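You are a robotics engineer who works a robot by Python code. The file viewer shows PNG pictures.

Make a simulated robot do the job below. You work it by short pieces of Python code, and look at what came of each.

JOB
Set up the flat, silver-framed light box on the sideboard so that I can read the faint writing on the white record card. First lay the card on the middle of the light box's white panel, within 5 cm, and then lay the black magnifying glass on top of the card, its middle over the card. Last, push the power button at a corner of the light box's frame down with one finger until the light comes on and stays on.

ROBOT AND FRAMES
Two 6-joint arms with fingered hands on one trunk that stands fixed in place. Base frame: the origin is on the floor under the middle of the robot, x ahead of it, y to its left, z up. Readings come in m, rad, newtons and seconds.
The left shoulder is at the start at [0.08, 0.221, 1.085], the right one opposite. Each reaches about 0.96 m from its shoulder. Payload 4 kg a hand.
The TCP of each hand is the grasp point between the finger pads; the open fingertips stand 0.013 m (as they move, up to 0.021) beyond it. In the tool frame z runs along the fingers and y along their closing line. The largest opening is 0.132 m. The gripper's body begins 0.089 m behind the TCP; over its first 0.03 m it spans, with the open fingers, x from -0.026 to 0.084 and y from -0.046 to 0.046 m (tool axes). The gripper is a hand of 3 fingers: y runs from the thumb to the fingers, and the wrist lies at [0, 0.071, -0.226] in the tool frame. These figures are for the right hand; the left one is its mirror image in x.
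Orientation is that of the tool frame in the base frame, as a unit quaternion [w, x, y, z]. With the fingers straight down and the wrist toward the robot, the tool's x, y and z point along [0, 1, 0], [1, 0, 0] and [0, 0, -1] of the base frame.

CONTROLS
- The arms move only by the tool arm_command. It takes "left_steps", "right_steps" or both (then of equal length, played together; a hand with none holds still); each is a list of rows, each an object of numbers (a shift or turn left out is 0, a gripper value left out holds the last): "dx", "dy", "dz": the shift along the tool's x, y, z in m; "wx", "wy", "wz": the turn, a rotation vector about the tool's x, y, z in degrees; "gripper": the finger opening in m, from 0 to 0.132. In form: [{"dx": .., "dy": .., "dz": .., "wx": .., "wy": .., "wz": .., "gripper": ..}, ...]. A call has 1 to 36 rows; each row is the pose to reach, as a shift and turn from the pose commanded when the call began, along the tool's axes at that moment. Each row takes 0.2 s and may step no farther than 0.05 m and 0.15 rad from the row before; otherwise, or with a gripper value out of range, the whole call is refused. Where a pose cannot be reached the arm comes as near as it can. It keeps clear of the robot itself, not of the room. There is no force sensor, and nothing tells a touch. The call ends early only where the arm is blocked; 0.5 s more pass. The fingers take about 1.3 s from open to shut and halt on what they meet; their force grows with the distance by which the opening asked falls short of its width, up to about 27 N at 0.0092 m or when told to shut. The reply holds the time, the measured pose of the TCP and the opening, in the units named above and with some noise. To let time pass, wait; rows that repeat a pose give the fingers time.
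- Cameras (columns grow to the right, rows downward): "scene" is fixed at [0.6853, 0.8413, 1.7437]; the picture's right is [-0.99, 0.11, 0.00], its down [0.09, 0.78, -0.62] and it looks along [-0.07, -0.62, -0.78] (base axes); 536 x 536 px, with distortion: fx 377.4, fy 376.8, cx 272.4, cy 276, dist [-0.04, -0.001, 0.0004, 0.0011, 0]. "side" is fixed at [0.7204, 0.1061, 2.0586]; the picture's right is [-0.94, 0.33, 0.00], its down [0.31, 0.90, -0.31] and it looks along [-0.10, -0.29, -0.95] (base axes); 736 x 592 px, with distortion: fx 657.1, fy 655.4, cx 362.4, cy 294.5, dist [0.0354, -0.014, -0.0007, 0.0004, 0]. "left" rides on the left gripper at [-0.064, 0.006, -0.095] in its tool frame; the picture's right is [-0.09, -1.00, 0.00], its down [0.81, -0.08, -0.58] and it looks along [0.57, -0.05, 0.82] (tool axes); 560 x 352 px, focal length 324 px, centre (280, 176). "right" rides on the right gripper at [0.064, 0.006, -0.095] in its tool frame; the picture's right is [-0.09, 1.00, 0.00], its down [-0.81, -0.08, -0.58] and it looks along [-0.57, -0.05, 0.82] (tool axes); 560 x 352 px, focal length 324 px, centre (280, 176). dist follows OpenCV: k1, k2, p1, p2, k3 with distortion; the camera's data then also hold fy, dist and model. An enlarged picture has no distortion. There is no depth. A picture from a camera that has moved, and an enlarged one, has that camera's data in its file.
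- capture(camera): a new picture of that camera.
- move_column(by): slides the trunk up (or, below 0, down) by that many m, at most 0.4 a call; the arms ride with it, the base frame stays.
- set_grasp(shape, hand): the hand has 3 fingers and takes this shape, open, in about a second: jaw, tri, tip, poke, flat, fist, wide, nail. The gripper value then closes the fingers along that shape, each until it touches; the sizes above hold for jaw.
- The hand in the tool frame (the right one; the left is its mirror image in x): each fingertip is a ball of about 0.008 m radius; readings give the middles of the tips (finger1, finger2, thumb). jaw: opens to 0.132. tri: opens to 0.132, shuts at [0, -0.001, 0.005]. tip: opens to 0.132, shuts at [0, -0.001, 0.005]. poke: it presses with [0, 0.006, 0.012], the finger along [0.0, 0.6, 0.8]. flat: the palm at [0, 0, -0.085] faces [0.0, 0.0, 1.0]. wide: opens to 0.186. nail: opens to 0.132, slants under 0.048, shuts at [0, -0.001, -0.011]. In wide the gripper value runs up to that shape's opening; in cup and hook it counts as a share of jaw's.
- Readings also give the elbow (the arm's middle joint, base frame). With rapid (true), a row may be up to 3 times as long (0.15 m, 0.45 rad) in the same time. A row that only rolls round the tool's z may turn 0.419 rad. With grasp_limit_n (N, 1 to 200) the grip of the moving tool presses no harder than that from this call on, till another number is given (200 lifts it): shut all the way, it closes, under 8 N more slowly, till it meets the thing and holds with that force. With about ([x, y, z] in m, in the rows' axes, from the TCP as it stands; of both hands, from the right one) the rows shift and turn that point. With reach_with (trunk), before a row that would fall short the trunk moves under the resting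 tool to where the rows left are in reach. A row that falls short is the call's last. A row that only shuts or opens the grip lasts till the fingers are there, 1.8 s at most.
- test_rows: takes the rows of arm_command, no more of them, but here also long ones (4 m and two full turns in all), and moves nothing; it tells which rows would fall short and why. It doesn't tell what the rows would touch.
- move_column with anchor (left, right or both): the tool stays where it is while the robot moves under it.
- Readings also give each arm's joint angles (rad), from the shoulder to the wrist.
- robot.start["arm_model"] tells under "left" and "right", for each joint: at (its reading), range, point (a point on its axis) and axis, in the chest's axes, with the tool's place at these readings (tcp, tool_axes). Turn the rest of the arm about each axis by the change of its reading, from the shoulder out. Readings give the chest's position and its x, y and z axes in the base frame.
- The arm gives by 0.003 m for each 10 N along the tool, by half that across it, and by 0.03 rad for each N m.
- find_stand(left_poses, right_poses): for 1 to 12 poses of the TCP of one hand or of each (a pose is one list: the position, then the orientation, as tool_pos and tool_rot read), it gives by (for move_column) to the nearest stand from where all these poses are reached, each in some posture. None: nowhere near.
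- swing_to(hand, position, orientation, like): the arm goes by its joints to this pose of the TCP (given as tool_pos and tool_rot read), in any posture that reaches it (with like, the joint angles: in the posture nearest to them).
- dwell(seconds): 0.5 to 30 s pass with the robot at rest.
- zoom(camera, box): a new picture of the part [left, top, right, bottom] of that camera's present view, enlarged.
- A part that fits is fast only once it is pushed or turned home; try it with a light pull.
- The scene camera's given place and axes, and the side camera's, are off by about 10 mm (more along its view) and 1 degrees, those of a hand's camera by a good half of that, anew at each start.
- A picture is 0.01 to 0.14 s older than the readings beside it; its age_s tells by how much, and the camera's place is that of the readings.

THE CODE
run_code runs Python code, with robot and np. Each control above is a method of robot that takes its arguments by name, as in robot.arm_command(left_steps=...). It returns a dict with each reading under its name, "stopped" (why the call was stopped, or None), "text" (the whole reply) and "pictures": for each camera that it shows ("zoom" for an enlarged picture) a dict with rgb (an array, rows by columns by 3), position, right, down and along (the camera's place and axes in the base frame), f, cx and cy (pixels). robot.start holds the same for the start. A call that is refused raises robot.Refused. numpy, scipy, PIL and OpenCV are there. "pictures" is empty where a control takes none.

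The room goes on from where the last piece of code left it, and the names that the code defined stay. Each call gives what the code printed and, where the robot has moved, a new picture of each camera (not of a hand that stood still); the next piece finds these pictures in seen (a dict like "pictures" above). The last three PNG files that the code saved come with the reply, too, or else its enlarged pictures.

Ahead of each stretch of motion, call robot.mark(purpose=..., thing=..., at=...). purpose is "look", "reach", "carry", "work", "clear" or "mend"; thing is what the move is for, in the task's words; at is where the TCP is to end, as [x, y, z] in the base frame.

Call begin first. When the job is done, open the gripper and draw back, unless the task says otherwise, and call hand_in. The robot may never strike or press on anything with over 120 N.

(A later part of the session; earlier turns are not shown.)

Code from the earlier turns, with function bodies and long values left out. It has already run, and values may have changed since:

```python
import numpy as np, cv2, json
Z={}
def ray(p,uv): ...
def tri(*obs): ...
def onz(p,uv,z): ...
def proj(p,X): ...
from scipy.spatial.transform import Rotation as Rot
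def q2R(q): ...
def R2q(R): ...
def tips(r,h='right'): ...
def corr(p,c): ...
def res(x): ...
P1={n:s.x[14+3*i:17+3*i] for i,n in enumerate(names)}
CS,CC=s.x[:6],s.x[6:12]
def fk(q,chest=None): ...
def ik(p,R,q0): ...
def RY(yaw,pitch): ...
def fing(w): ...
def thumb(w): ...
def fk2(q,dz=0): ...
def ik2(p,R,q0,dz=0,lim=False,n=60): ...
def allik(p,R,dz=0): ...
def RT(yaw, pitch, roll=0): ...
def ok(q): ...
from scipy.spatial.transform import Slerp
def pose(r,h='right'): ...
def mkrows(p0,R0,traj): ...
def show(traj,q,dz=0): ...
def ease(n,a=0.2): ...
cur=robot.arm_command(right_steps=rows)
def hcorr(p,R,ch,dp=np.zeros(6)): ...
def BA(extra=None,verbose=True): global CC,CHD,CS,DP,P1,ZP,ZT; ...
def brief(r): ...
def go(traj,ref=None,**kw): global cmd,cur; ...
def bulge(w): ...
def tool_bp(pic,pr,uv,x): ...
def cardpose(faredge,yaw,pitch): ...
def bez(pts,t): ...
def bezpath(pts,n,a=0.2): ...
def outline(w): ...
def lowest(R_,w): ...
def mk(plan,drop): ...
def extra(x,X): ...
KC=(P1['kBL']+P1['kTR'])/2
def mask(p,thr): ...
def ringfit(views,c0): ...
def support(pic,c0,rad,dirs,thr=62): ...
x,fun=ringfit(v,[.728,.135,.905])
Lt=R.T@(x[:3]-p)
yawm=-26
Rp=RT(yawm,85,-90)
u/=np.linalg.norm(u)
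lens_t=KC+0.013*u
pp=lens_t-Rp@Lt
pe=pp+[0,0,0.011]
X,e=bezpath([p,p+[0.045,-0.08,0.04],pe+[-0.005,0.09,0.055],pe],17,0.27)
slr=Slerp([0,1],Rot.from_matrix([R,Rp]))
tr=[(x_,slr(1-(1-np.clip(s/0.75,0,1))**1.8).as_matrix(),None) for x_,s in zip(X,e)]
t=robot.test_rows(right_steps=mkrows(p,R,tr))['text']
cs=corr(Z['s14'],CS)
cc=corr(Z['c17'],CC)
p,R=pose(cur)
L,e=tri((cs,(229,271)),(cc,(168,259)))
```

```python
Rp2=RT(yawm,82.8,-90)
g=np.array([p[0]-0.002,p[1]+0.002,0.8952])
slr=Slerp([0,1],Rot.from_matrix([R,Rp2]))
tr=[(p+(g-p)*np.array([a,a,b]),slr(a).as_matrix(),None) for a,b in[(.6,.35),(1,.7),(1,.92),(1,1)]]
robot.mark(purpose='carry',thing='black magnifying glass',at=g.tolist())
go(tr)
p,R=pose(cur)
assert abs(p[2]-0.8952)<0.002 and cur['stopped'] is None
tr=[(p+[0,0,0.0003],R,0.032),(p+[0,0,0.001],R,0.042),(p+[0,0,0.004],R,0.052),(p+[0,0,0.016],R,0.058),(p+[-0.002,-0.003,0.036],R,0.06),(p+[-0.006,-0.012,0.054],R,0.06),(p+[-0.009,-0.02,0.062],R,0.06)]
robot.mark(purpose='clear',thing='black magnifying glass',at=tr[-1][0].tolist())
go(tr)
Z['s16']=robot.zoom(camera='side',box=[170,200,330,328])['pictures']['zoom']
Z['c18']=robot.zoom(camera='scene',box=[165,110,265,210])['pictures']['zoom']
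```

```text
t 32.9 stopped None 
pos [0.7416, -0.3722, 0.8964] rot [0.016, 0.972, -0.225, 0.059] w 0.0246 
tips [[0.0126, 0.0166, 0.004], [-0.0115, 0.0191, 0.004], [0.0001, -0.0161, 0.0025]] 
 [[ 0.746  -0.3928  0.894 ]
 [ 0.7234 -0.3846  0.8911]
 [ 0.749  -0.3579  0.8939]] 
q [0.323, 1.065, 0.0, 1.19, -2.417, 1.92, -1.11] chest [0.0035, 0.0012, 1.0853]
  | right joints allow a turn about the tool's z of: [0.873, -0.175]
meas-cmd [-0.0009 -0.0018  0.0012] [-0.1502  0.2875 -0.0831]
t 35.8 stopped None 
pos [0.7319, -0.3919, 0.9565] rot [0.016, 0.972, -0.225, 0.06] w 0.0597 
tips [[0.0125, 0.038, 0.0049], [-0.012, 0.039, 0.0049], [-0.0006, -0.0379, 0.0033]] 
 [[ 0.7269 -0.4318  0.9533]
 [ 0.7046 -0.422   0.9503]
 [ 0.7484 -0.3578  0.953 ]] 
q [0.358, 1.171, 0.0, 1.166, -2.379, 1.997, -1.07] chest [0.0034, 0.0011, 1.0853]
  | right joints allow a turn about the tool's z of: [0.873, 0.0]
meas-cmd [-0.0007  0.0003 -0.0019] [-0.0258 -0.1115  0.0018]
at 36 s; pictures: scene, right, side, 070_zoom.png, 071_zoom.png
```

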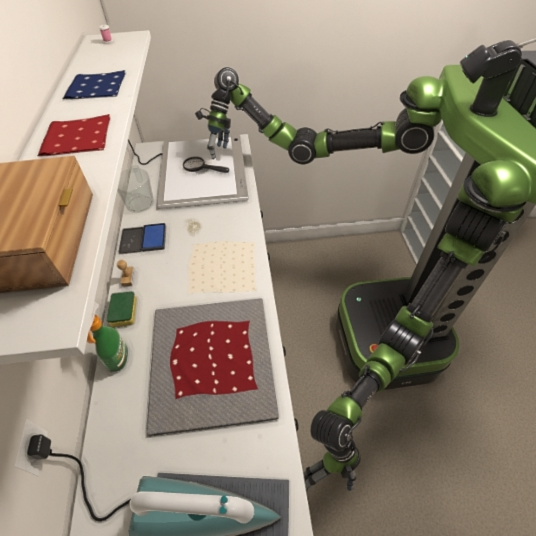

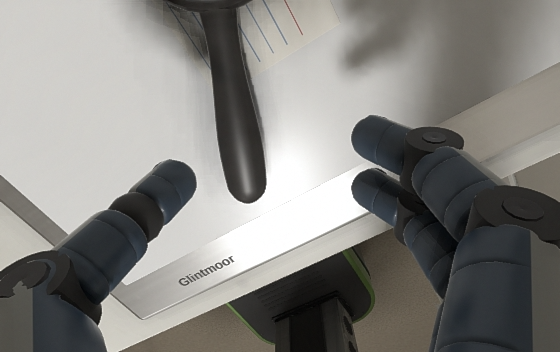

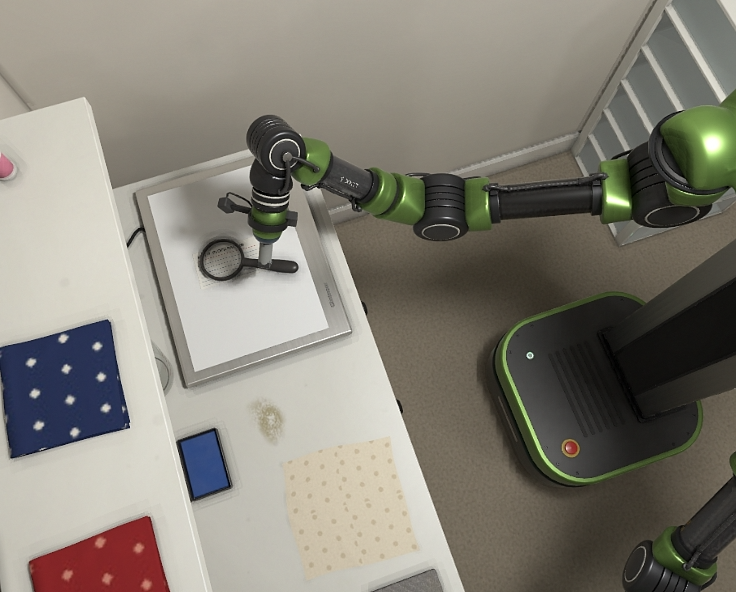

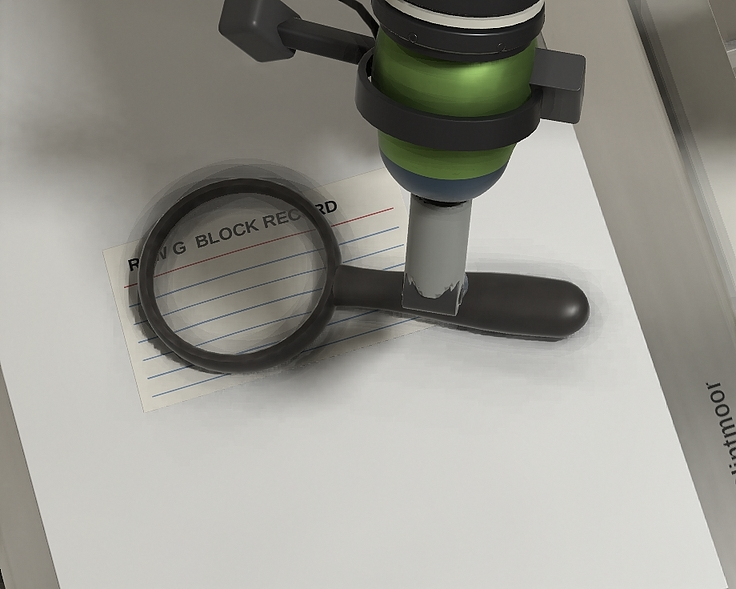

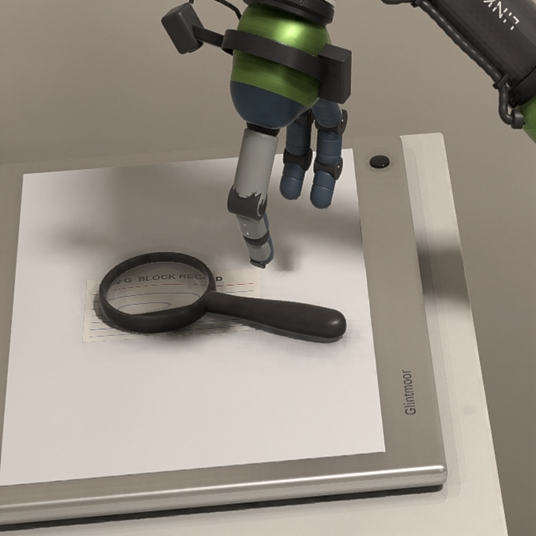

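```python
cs=corr(Z['s16'],CS);cc=corr(Z['c18'],CC)
L,e=tri((cs,(239,276)),(cc,(157,292)));E,_=tri((cs,(590,307)),(cc,(347,327)));print('lens',L,L-KC,'end',E)
robot.mark(purpose='reach',thing='power button',at=[0.6585,-0.5762,0.895])
cur=robot.set_grasp(shape='poke',hand='right');brief(cur)
Z['c19']=robot.zoom(camera='scene',box=[175,90,265,180])['pictures']['zoom']
```

```text
lens [ 0.8307 -0.4165  0.8892] [ 0.0099 -0.0054  0.008 ] end [ 0.6963 -0.3555  0.8888]
t 37.4 stopped None 
pos [0.732, -0.3919, 0.9567] rot [0.016, 0.972, -0.225, 0.06] w 0.0 
tips [[0.0121, 0.0143, -0.0208], [-0.0112, 0.0137, -0.0201], [0.0002, 0.0269, -0.0117]] 
 [[ 0.7342 -0.4088  0.9789]
 [ 0.7138 -0.3982  0.9753]
 [ 0.7191 -0.4155  0.9684]] 
q [0.358, 1.171, 0.0, 1.166, -2.381, 1.997, -1.07] chest [0.0035, 0.0011, 1.0853]
at 37 s; pictures: scene, right, side, 074_zoom.png
```

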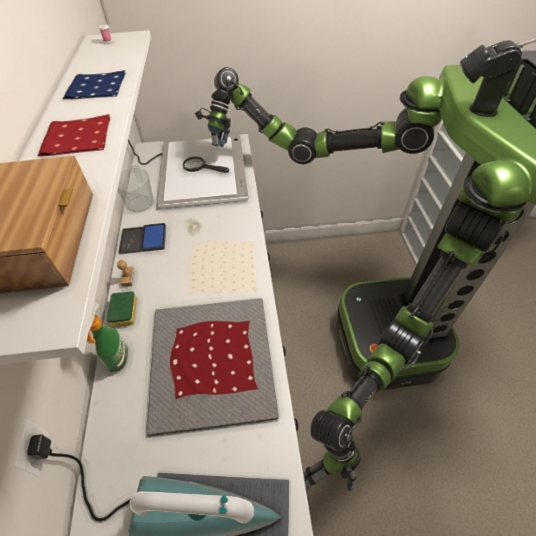

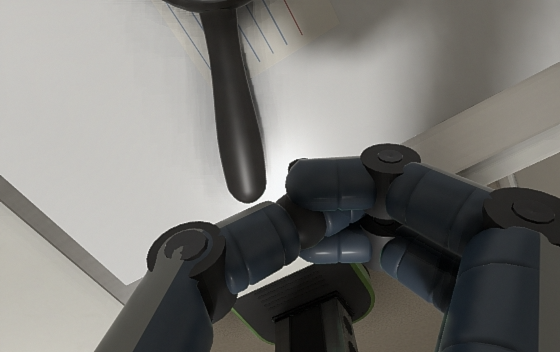

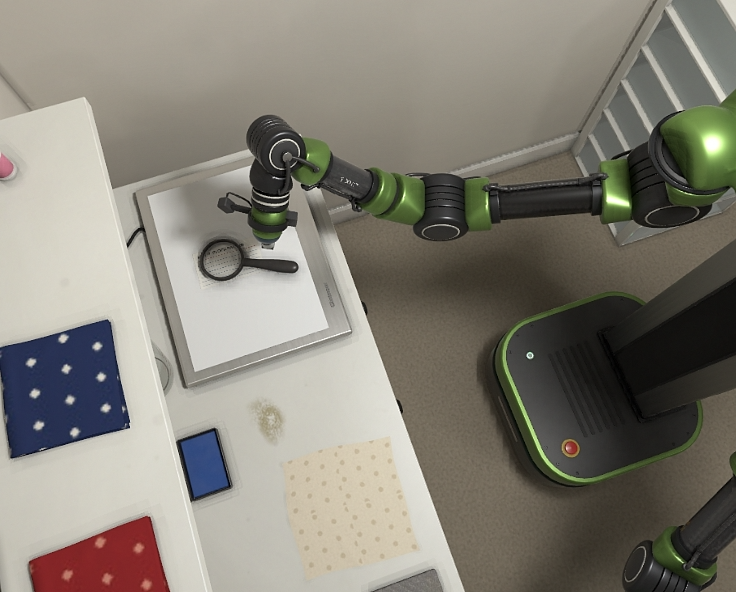

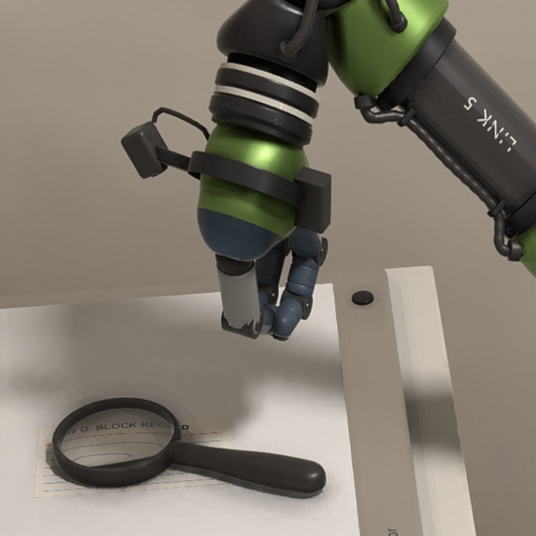

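```python
print(cur['text'])
z=robot.zoom(camera='right',box=[130,110,560,352])
z=robot.zoom(camera='scene',box=[195,105,245,155])
```

```text
clock: 37.4
left_tool_pos: [0.5319, 0.6852, 0.6196]
left_tool_rot: [-0.003, 0.686, 0.685, 0.247]
left_width: 0.1319
left_shape: jaw
left_fingertips: [[-0.0118, 0.074, 0.005], [0.0116, 0.0737, 0.0053], [0.0005, -0.0751, 0.0038]]
left_joint angles: [0.716, 0.599, 0.0, 1.223, -0.496, -1.854, -0.724]
left_elbow: [0.2626, 0.3804, 0.7964]
right_tool_pos: [0.732, -0.3919, 0.9567]
right_tool_rot: [0.016, 0.972, -0.225, 0.06]
right_width: 0.0
right_shape: poke
right_fingertips: [[0.0121, 0.0143, -0.0208], [-0.0112, 0.0137, -0.0201], [0.0002, 0.0269, -0.0117]]
right_joint angles: [0.358, 1.171, 0.0, 1.166, -2.381, 1.997, -1.07]
right_elbow: [0.4202, -0.3486, 0.9737]
trunk travel left (down, up): [-0.338, 0.502]
chest position: [0.0035, 0.0011, 1.0853]
chest axes: [[1.0, 0.0, -0.0034], [0.0, 1.0, -0.0004], [0.0034, 0.0004, 1.0]]
at 37 s; pictures: 076_zoom.png, 077_zoom.png
```

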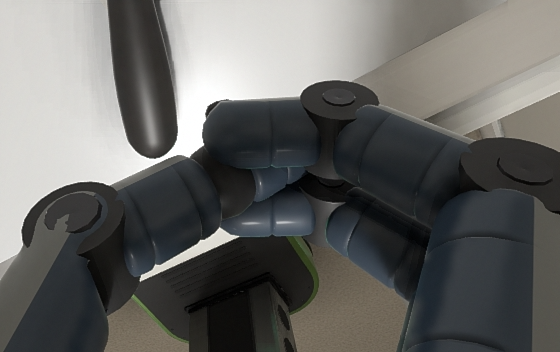

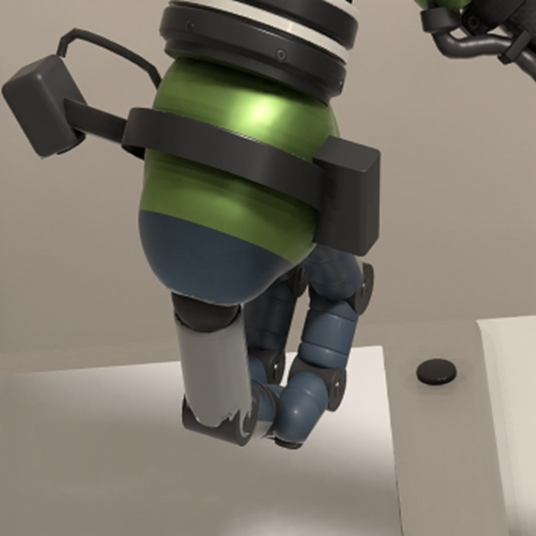

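```python
p,R=pose(cur)
BT=np.array([0.6585,-0.5762,0.8828]);PK=np.array([0,0.006,0.012])
Rb=RT(15,78)
pb=BT+[0,0,0.028]-Rb@PK
X,e=bezpath([p,p+[-0.025,-0.07,0.0],pb+[0.01,0.03,0.035],pb],9,0.25)
slr=Slerp([0,1],Rot.from_matrix([R,Rb]))
tr=[(x_,slr(s).as_matrix(),0.132) for x_,s in zip(X,e)]
show(tr,np.array(cur['right_joint angles']))
t=robot.test_rows(right_steps=mkrows(p,R,tr))['text'];print(t)
if 'every row is in reach' in t:
    robot.mark(purpose='reach',thing='power button',at=pb.tolist())
    go(tr)
    Z['s17']=robot.zoom(camera='side',box=[225,100,350,200])['pictures']['zoom']
    Z['c20']=robot.zoom(camera='scene',box=[200,85,280,165])['pictures']['zoom']
```

```text
[ 0.729 -0.402  0.957] st 0.009 0.042 [ 0.37  1.16  1.17 -2.38  1.98 -1.05] True elb [ 0.41 -0.35  0.97] wr [ 0.67 -0.45  1.18] 0.132
[ 0.721 -0.423  0.957] st 0.023 0.097 [ 0.41  1.14  1.2  -2.38  1.95 -0.99] True elb [ 0.41 -0.36  0.97] wr [ 0.65 -0.47  1.18] 0.132
[ 0.711 -0.448  0.956] st 0.028 0.119 [ 0.46  1.12  1.24 -2.37  1.91 -0.93] True elb [ 0.4  -0.38  0.96] wr [ 0.64 -0.5   1.18] 0.132
[ 0.701 -0.474  0.955] st 0.028 0.119 [ 0.51  1.11  1.27 -2.38  1.88 -0.86] True elb [ 0.39 -0.39  0.95] wr [ 0.62 -0.52  1.17] 0.132
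[ 0.691 -0.5    0.953] st 0.028 0.119 [ 0.56  1.09  1.29 -2.38  1.84 -0.8 ] True elb [ 0.38 -0.41  0.95] wr [ 0.6  -0.54  1.17] 0.132
[ 0.681 -0.525  0.949] st 0.028 0.119 [ 0.6   1.07  1.31 -2.4   1.79 -0.74] True elb [ 0.37 -0.42  0.94] wr [ 0.58 -0.57  1.16] 0.132
[ 0.671 -0.55   0.941] st 0.028 0.119 [ 0.64  1.04  1.33 -2.41  1.75 -0.68] True elb [ 0.35 -0.43  0.93] wr [ 0.57 -0.59  1.15] 0.132
[ 0.664 -0.568  0.931] st 0.022 0.097 [ 0.67  1.02  1.34 -2.43  1.7  -0.64] True elb [ 0.35 -0.43  0.92] wr [ 0.55 -0.6   1.14] 0.132
[ 0.662 -0.575  0.924] st 0.010 0.044 [ 0.69  1.    1.35 -2.44  1.68 -0.62] True elb [ 0.34 -0.43  0.92] wr [ 0.55 -0.61  1.13] 0.132
every row is in reach
right fingertips at the last pose, as now bent (base frame): [[0.647, -0.59, 0.943], [0.641, -0.567, 0.943], [0.634, -0.581, 0.931]]
t 39.9 stopped None 
pos [0.6629, -0.5735, 0.9247] rot [-0.085, 0.787, -0.608, 0.063] w 0.0 
tips [[0.0116, 0.0141, -0.0226], [-0.0126, 0.0146, -0.0231], [0.0, 0.0272, -0.0148]] 
 [[ 0.6479 -0.5895  0.9438]
 [ 0.6412 -0.5662  0.9443]
 [ 0.6342 -0.581   0.9334]] 
q [0.688, 1.002, 0.0, 1.36, -2.44, 1.681, -0.609] chest [0.0042, 0.0005, 1.0845]
  | right joints allow a turn about the tool's z of: [0.524, -0.698]
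meas-cmd [0.0011 0.0018 0.0009] [ 0.2691 -0.0767 -0.3508]
at 40 s; pictures: scene, right, side, 080_zoom.png, 081_zoom.png
```

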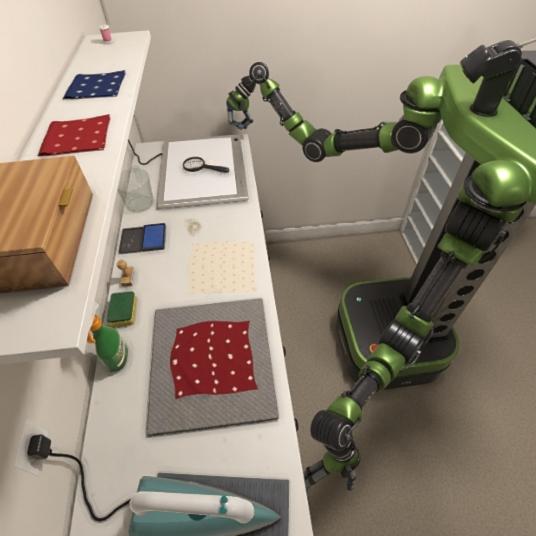

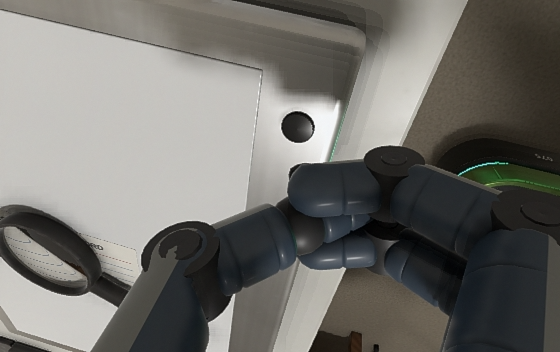

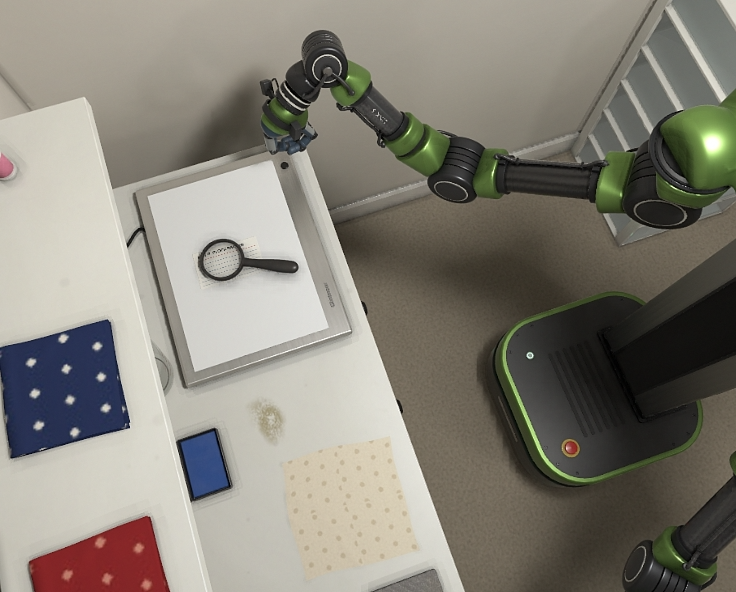

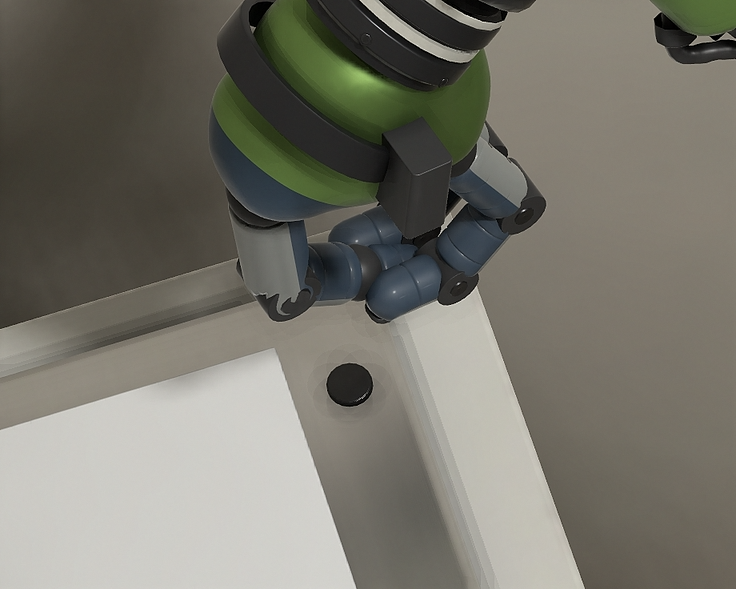

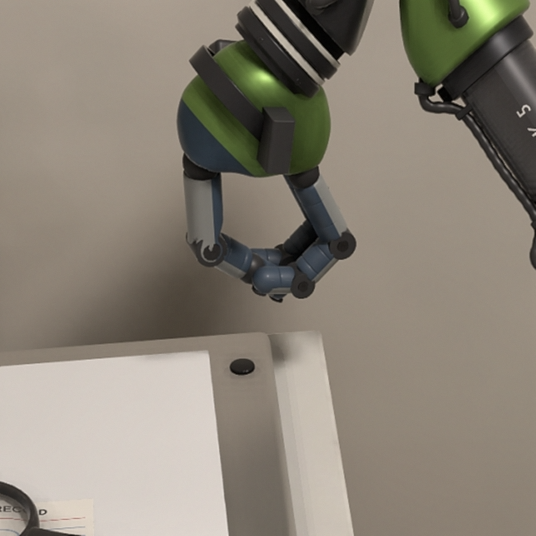

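```python
p,R=pose(cur);Z['h7']=seen['right'];ch=hcorr(Z['h7'],R,CHD)
cs=corr(Z['s17'],CS);cc=corr(Z['c20'],CC)
B,e=tri((ch,(298,127)),(cs,(349.5,383.5)),(cc,(242.5,365.5)));print('button',B,e)
print('hand only',onz(ch,(298,127),0.883),'panel corner',onz(ch,(262,69),0.881),P1['p2'])
print('radius',23/cs['f']*np.linalg.norm(B-cs['position']))
robot.mark(purpose='mend',thing='power button',at=p.tolist())
cur=robot.set_grasp(shape='jaw',hand='right');brief(cur)
```

```text
button [ 0.659  -0.577   0.8823] [0.001039519020182461, 0.000735192956718078, 0.0003263259509486976]
hand only [ 0.66   -0.5775  0.883 ] panel corner [ 0.6809 -0.6     0.881 ] [ 0.6792 -0.5994  0.8809]
radius 0.008092620327799577
t 40.8 stopped None 
pos [0.663, -0.5735, 0.9247] rot [-0.085, 0.787, -0.608, 0.063] w 0.1306 
tips [[0.0119, 0.0725, 0.006], [-0.0117, 0.0727, 0.0062], [-0.0001, -0.0694, 0.006]] 
 [[ 0.5986 -0.6025  0.9035]
 [ 0.5925 -0.5797  0.9034]
 [ 0.7298 -0.556   0.9334]] 
q [0.686, 1.002, 0.0, 1.36, -2.442, 1.681, -0.607] chest [0.0042, 0.0005, 1.0845]
at 41 s; pictures: scene, right, side
```

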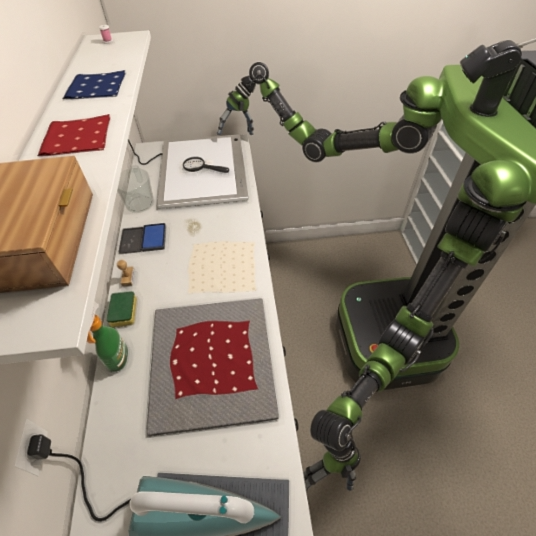

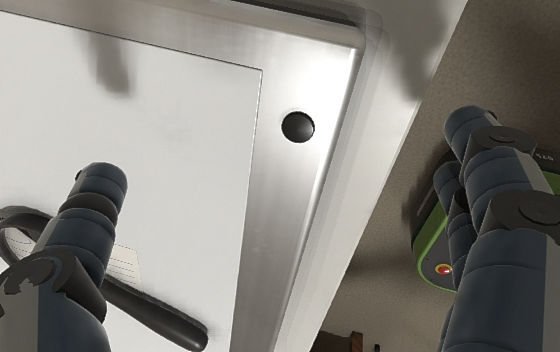

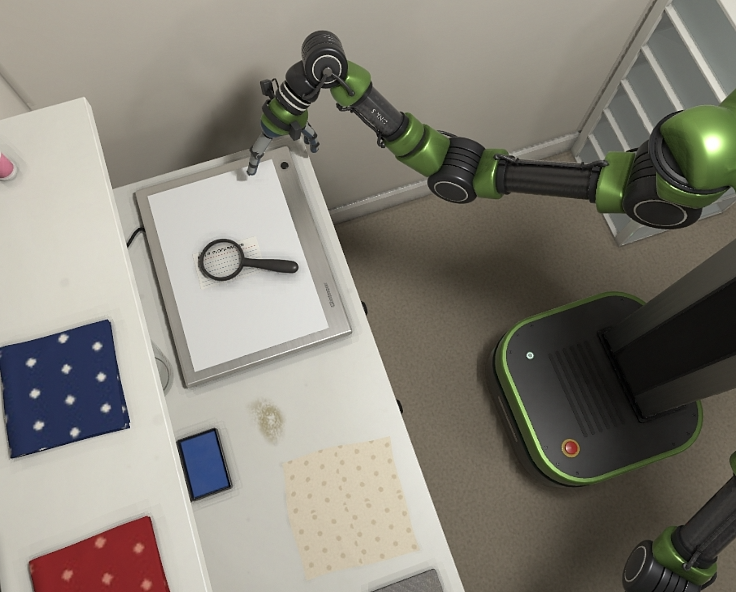

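```python
p,R=pose(cur);BT=np.array([0.6592,-0.5770,0.883])
Rb=RT(10,87)
pb=BT+[0,0,0.008+0.008]-Rb@np.array([0,-0.073,0.005])
X,e=bezpath([p,p+[-0.045,-0.012,0.004],pb+[0,0,0.018],pb],6,0.3)
slr=Slerp([0,1],Rot.from_matrix([R,Rb]))
tr=[(x_,slr(s).as_matrix(),None) for x_,s in zip(X,e)]
show(tr,np.array(cur['right_joint angles']))
t=robot.test_rows(right_steps=mkrows(p,R,tr))['text'];print(t)
if 'every row is in reach' in t:
    robot.mark(purpose='reach',thing='power button',at=pb.tolist())
    go(tr)
    Z['s18']=robot.zoom(camera='side',box=[240,105,365,205])['pictures']['zoom']
    Z['c21']=robot.zoom(camera='scene',box=[205,90,285,170])['pictures']['zoom']
```

```text
[ 0.655 -0.575  0.925] st 0.005 0.017 [ 0.69  1.    1.37 -2.45  1.69 -0.6 ] True elb [ 0.34 -0.43  0.92] wr [ 0.55 -0.6   1.13] None
[ 0.638 -0.58   0.925] st 0.018 0.036 [ 0.7   0.99  1.4  -2.47  1.74 -0.58] True elb [ 0.34 -0.44  0.91] wr [ 0.53 -0.61  1.14] None
[ 0.62  -0.584  0.924] st 0.018 0.037 [ 0.71  0.97  1.44 -2.49  1.79 -0.57] True elb [ 0.33 -0.44  0.91] wr [ 0.52 -0.61  1.14] None
[ 0.603 -0.587  0.919] st 0.018 0.037 [ 0.73  0.95  1.48 -2.51  1.83 -0.56] True elb [ 0.33 -0.44  0.9 ] wr [ 0.51 -0.61  1.14] None
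[ 0.589 -0.589  0.908] st 0.018 0.036 [ 0.73  0.93  1.51 -2.53  1.85 -0.56] True elb [ 0.32 -0.44  0.89] wr [ 0.51 -0.61  1.13] None
[ 0.587 -0.59   0.9  ] st 0.008 0.016 [ 0.73  0.92  1.51 -2.55  1.85 -0.57] True elb [ 0.32 -0.44  0.89] wr [ 0.51 -0.6   1.12] None
every row is in reach
right fingertips at the last pose, as now bent (base frame): [[0.517, -0.615, 0.891], [0.513, -0.591, 0.891], [0.654, -0.578, 0.898]]
t 43.0 stopped None 
pos [0.5859, -0.5902, 0.9011] rot [-0.019, 0.768, -0.64, 0.018] w 0.1318 
tips [[0.0123, 0.0741, 0.0069], [-0.012, 0.0742, 0.0059], [-0.0004, -0.0752, 0.0039]] 
 [[ 0.5157 -0.6156  0.8904]
 [ 0.5112 -0.5917  0.8913]
 [ 0.6599 -0.5762  0.9011]] 
q [0.74, 0.915, 0.0, 1.529, -2.538, 1.866, -0.567] chest [0.0041, 0.0004, 1.0845]
  | right joints allow a turn about the tool's z of: [0.349, -0.349]
meas-cmd [-0.0012 -0.0005  0.0009] [-0.1888 -0.0271  0.3839]
at 43 s; pictures: scene, right, side, 087_zoom.png, 088_zoom.png
```

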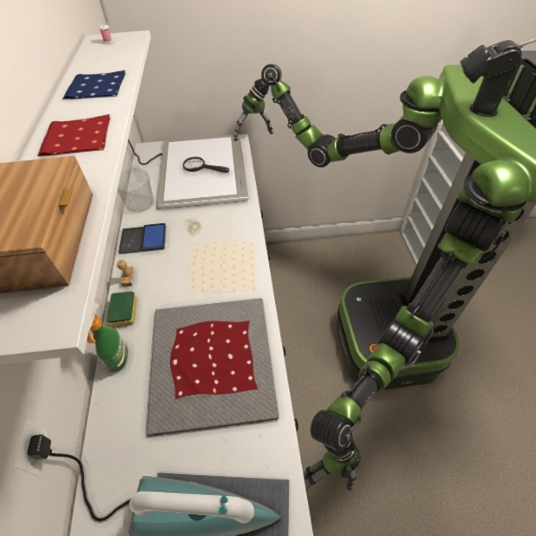

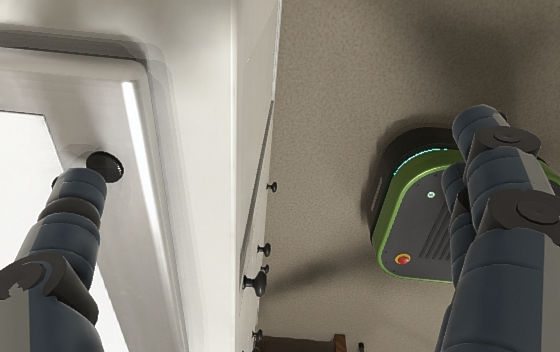

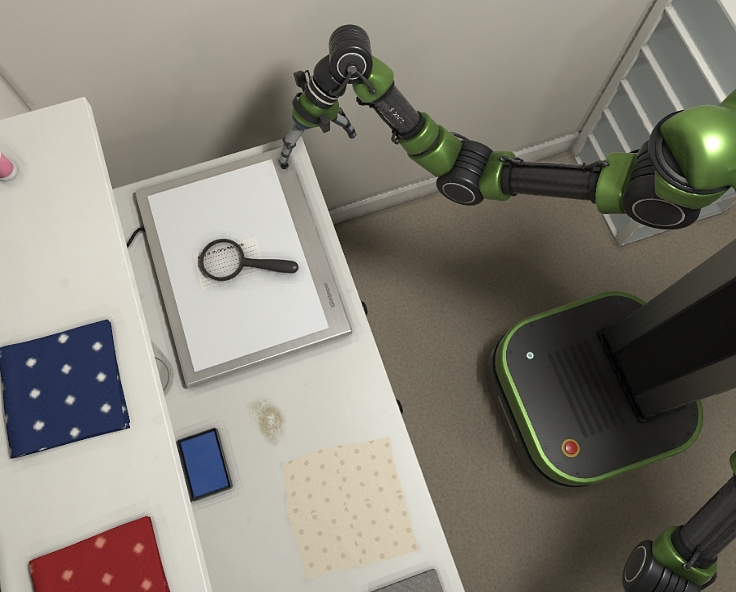

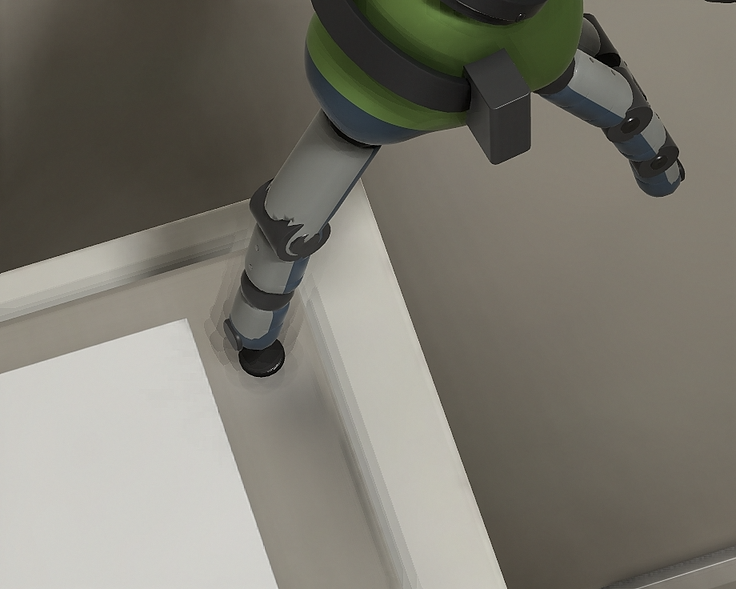

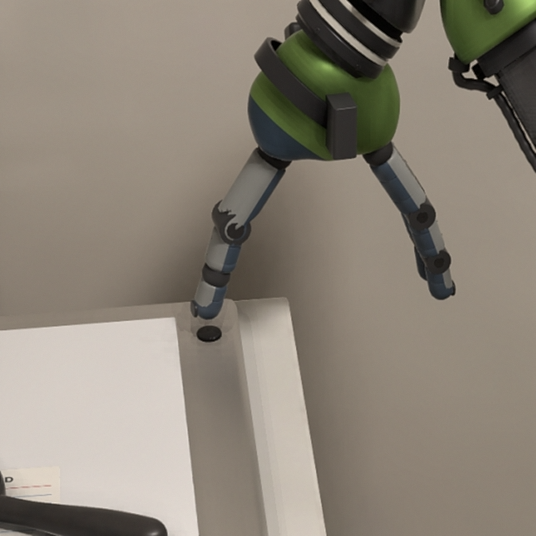

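```python
p,R=pose(cur)
def lum(pic): return [pic['rgb'][y-4:y+4,x-4:x+4].mean((0,1)).round() for x,y in[(200,210),(260,320),(330,480)]]
print('before',lum(seen['side']))
g=p+[-0.0015,-0.0008,0.887-tips(cur)[2][2]]
tr=[(p+(g-p)*[a,a,b],R,None) for a,b in[(1,.4),(1,.68),(1,.86),(1,1)]]
robot.mark(purpose='work',thing='power button',at=g.tolist())
go(tr)
s=robot.capture(camera='side')['pictures']['side'];print('after',lum(s))
Z['c22']=robot.zoom(camera='scene',box=[205,100,285,180])['pictures']['zoom']
```

```text
before [array([210., 209., 202.]), array([217., 216., 211.]), array([211., 200., 176.])]
t 44.3 stopped None 
pos [0.5852, -0.5914, 0.8896] rot [-0.021, 0.768, -0.64, 0.021] w 0.1319 
tips [[0.0123, 0.0741, 0.0069], [-0.012, 0.0742, 0.0059], [0.0001, -0.0762, 0.0044]] 
 [[ 0.5151 -0.6168  0.8784]
 [ 0.5105 -0.5929  0.8793]
 [ 0.6603 -0.5777  0.8897]] 
q [0.744, 0.887, 0.0, 1.536, -2.536, 1.845, -0.581] chest [0.0023, 0.0008, 1.0851]
  | right joints allow a turn about the tool's z of: [0.349, -0.349]
meas-cmd [ 0.0008 -0.0004  0.0026] [-0.044  -0.4106 -0.0024]
after [array([255., 255., 255.]), array([254., 255., 255.]), array([200., 189., 167.])]
at 44 s; pictures: scene, right, side, 092_zoom.png
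```

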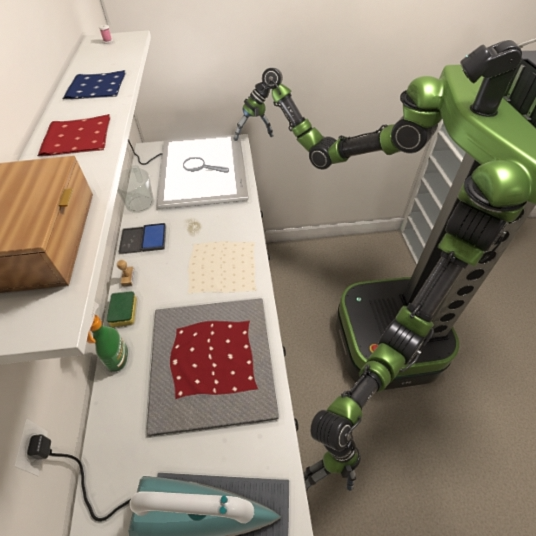

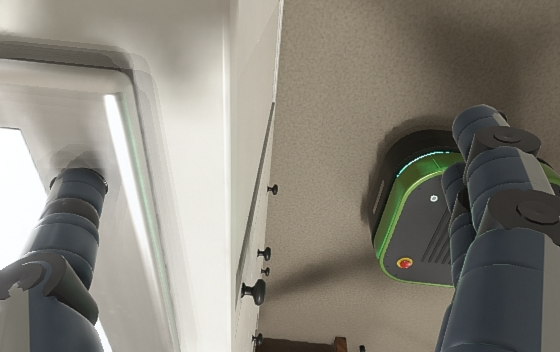

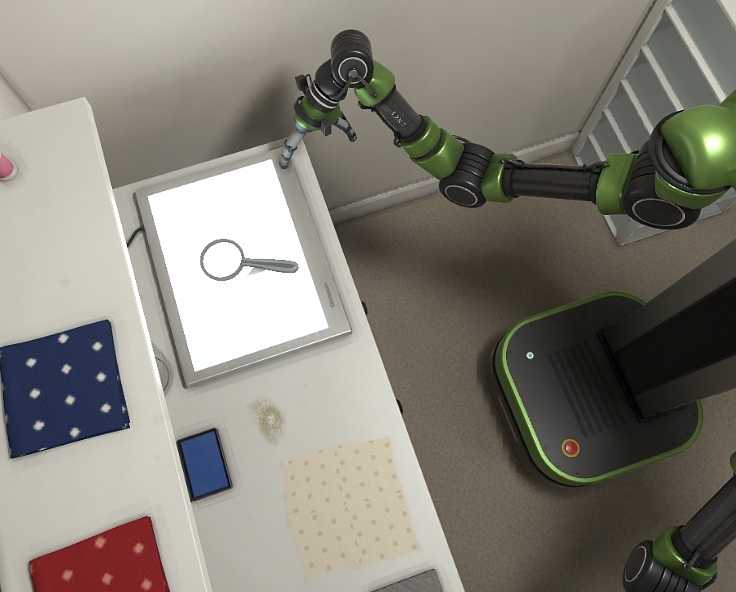

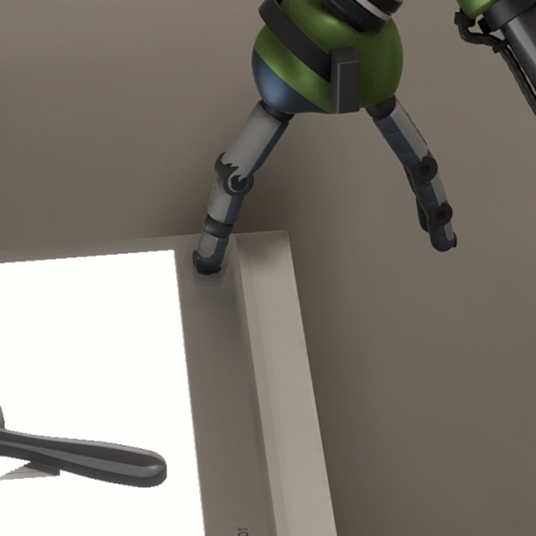

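```python
p,R=pose(cur)
pe=np.array([0.51,-0.555,0.985]);Re=RT(10,68)
X,e=bezpath([p,p+[0,0,0.06],pe+[0.035,-0.015,0.0],pe],7,0.3)
slr=Slerp([0,1],Rot.from_matrix([R,Re]))
tr=[(x_,slr(np.clip((s-0.12)/0.88,0,1)).as_matrix(),None) for x_,s in zip(X,e)]
show(tr,np.array(cur['right_joint angles']))
t=robot.test_rows(right_steps=mkrows(p,R,tr))['text'];print(t)
if 'every row is in reach' in t:
    robot.mark(purpose='clear',thing='power button',at=pe.tolist())
    go(tr)
    cur=robot.dwell(seconds=1.5)
    s=robot.capture(camera='side')['pictures']['side'];print('after',lum(s))
    Z['s19']=robot.zoom(camera='side',box=[110,120,390,400])['pictures']['zoom']
    Z['s20']=robot.zoom(camera='side',box=[185,215,310,315])['pictures']['zoom']
    Z['s21']=robot.zoom(camera='side',box=[325,465,465,592])['pictures']['zoom']
```

```text
[ 0.585 -0.591  0.899] st 0.010 0.003 [ 0.74  0.91  1.52 -2.54  1.85 -0.57] True elb [ 0.32 -0.44  0.89] wr [ 0.5  -0.61  1.12] None
[ 0.581 -0.589  0.921] st 0.022 0.040 [ 0.75  0.93  1.56 -2.5   1.87 -0.54] True elb [ 0.32 -0.44  0.89] wr [ 0.49 -0.6   1.14] None
[ 0.572 -0.584  0.944] st 0.025 0.067 [ 0.78  0.93  1.63 -2.43  1.87 -0.5 ] True elb [ 0.31 -0.45  0.89] wr [ 0.47 -0.6   1.16] None
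[ 0.557 -0.577  0.964] st 0.025 0.067 [ 0.81  0.91  1.72 -2.36  1.88 -0.44] True elb [ 0.3  -0.45  0.89] wr [ 0.44 -0.6   1.17] None
[ 0.538 -0.568  0.978] st 0.025 0.067 [ 0.85  0.89  1.82 -2.29  1.88 -0.39] True elb [ 0.29 -0.46  0.88] wr [ 0.41 -0.59  1.17] None
[ 0.519 -0.559  0.984] st 0.022 0.058 [ 0.89  0.85  1.91 -2.22  1.88 -0.35] True elb [ 0.27 -0.46  0.87] wr [ 0.38 -0.58  1.17] None
[ 0.51  -0.555  0.985] st 0.010 0.026 [ 0.91  0.83  1.96 -2.19  1.87 -0.33] True elb [ 0.27 -0.46  0.86] wr [ 0.36 -0.58  1.17] None
every row is in reach
right fingertips at the last pose, as now bent (base frame): [[0.446, -0.577, 0.95], [0.442, -0.554, 0.95], [0.581, -0.542, 1.007]]
t 46.2 stopped None 
pos [0.5115, -0.5532, 0.984] rot [-0.143, 0.751, -0.634, 0.119] w 0.1319 
tips [[0.0123, 0.0741, 0.0069], [-0.012, 0.0742, 0.0059], [0.0001, -0.0752, 0.0036]] 
 [[ 0.448  -0.5764  0.9505]
 [ 0.4435 -0.5525  0.9514]
 [ 0.5818 -0.5414  1.0081]] 
q [0.904, 0.829, 0.0, 1.96, -2.196, 1.876, -0.321] chest [0.0023, 0.0005, 1.0851]
  | right joints allow a turn about the tool's z of: [0.873, -0.524]
meas-cmd [ 0.0015  0.0018 -0.001 ] [ 0.0496  0.5804 -0.3139]
after [array([255., 255., 255.]), array([254., 255., 255.]), array([201., 189., 167.])]
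at 48 s; pictures: scene, right, side, 098_zoom.png, 099_zoom.png, 100_zoom.png
```

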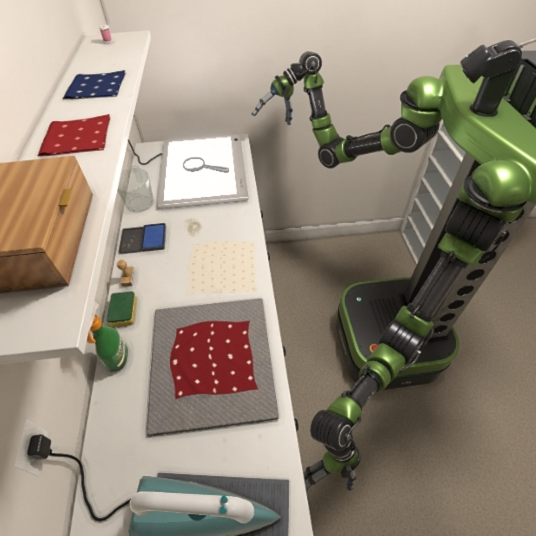

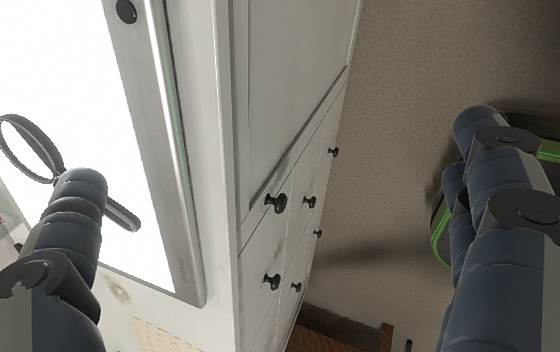

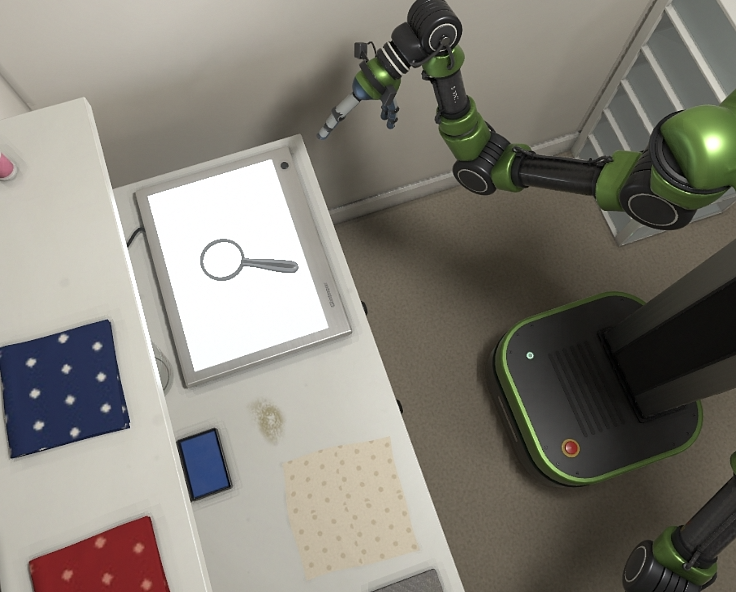

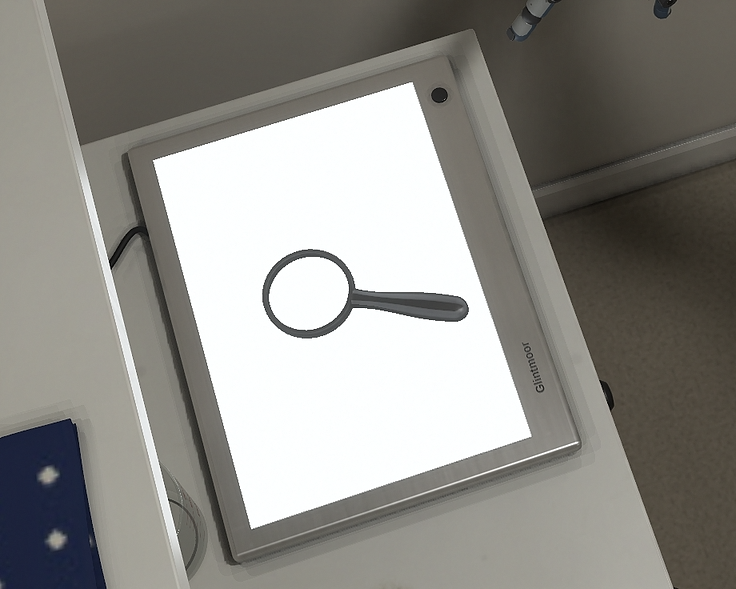

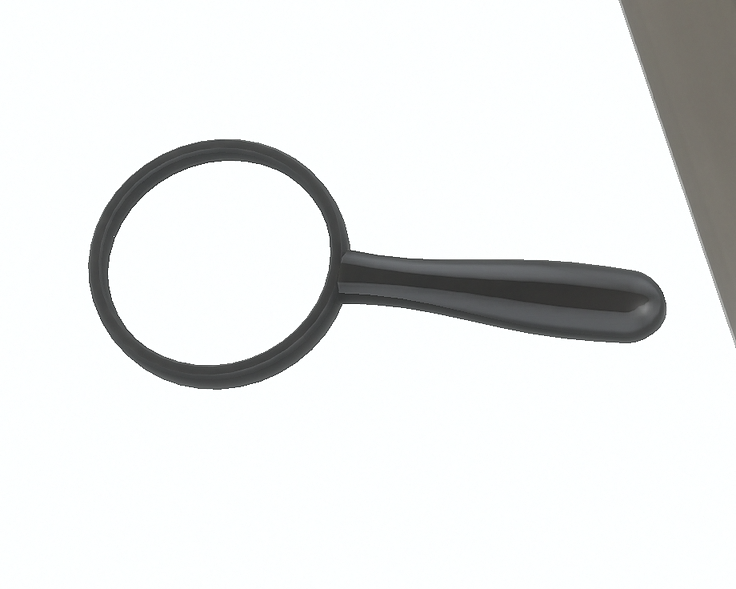

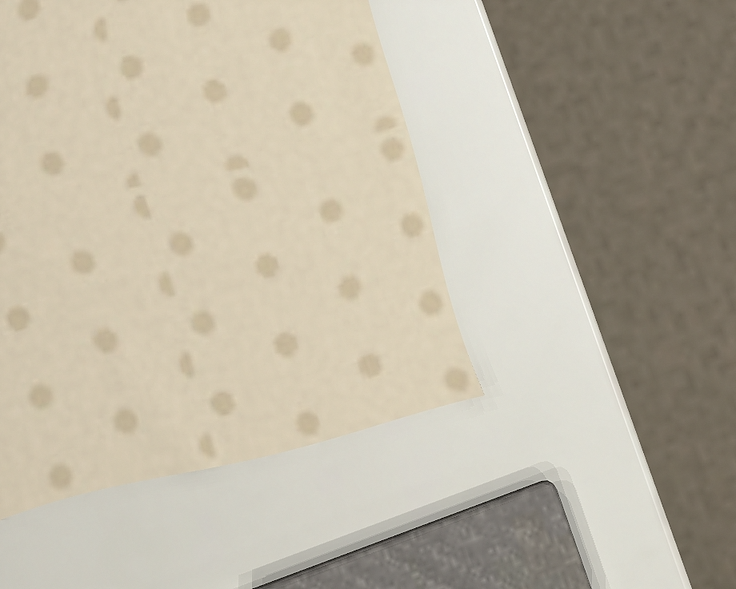

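Request:
hand_in()

```text
Handed in.
```

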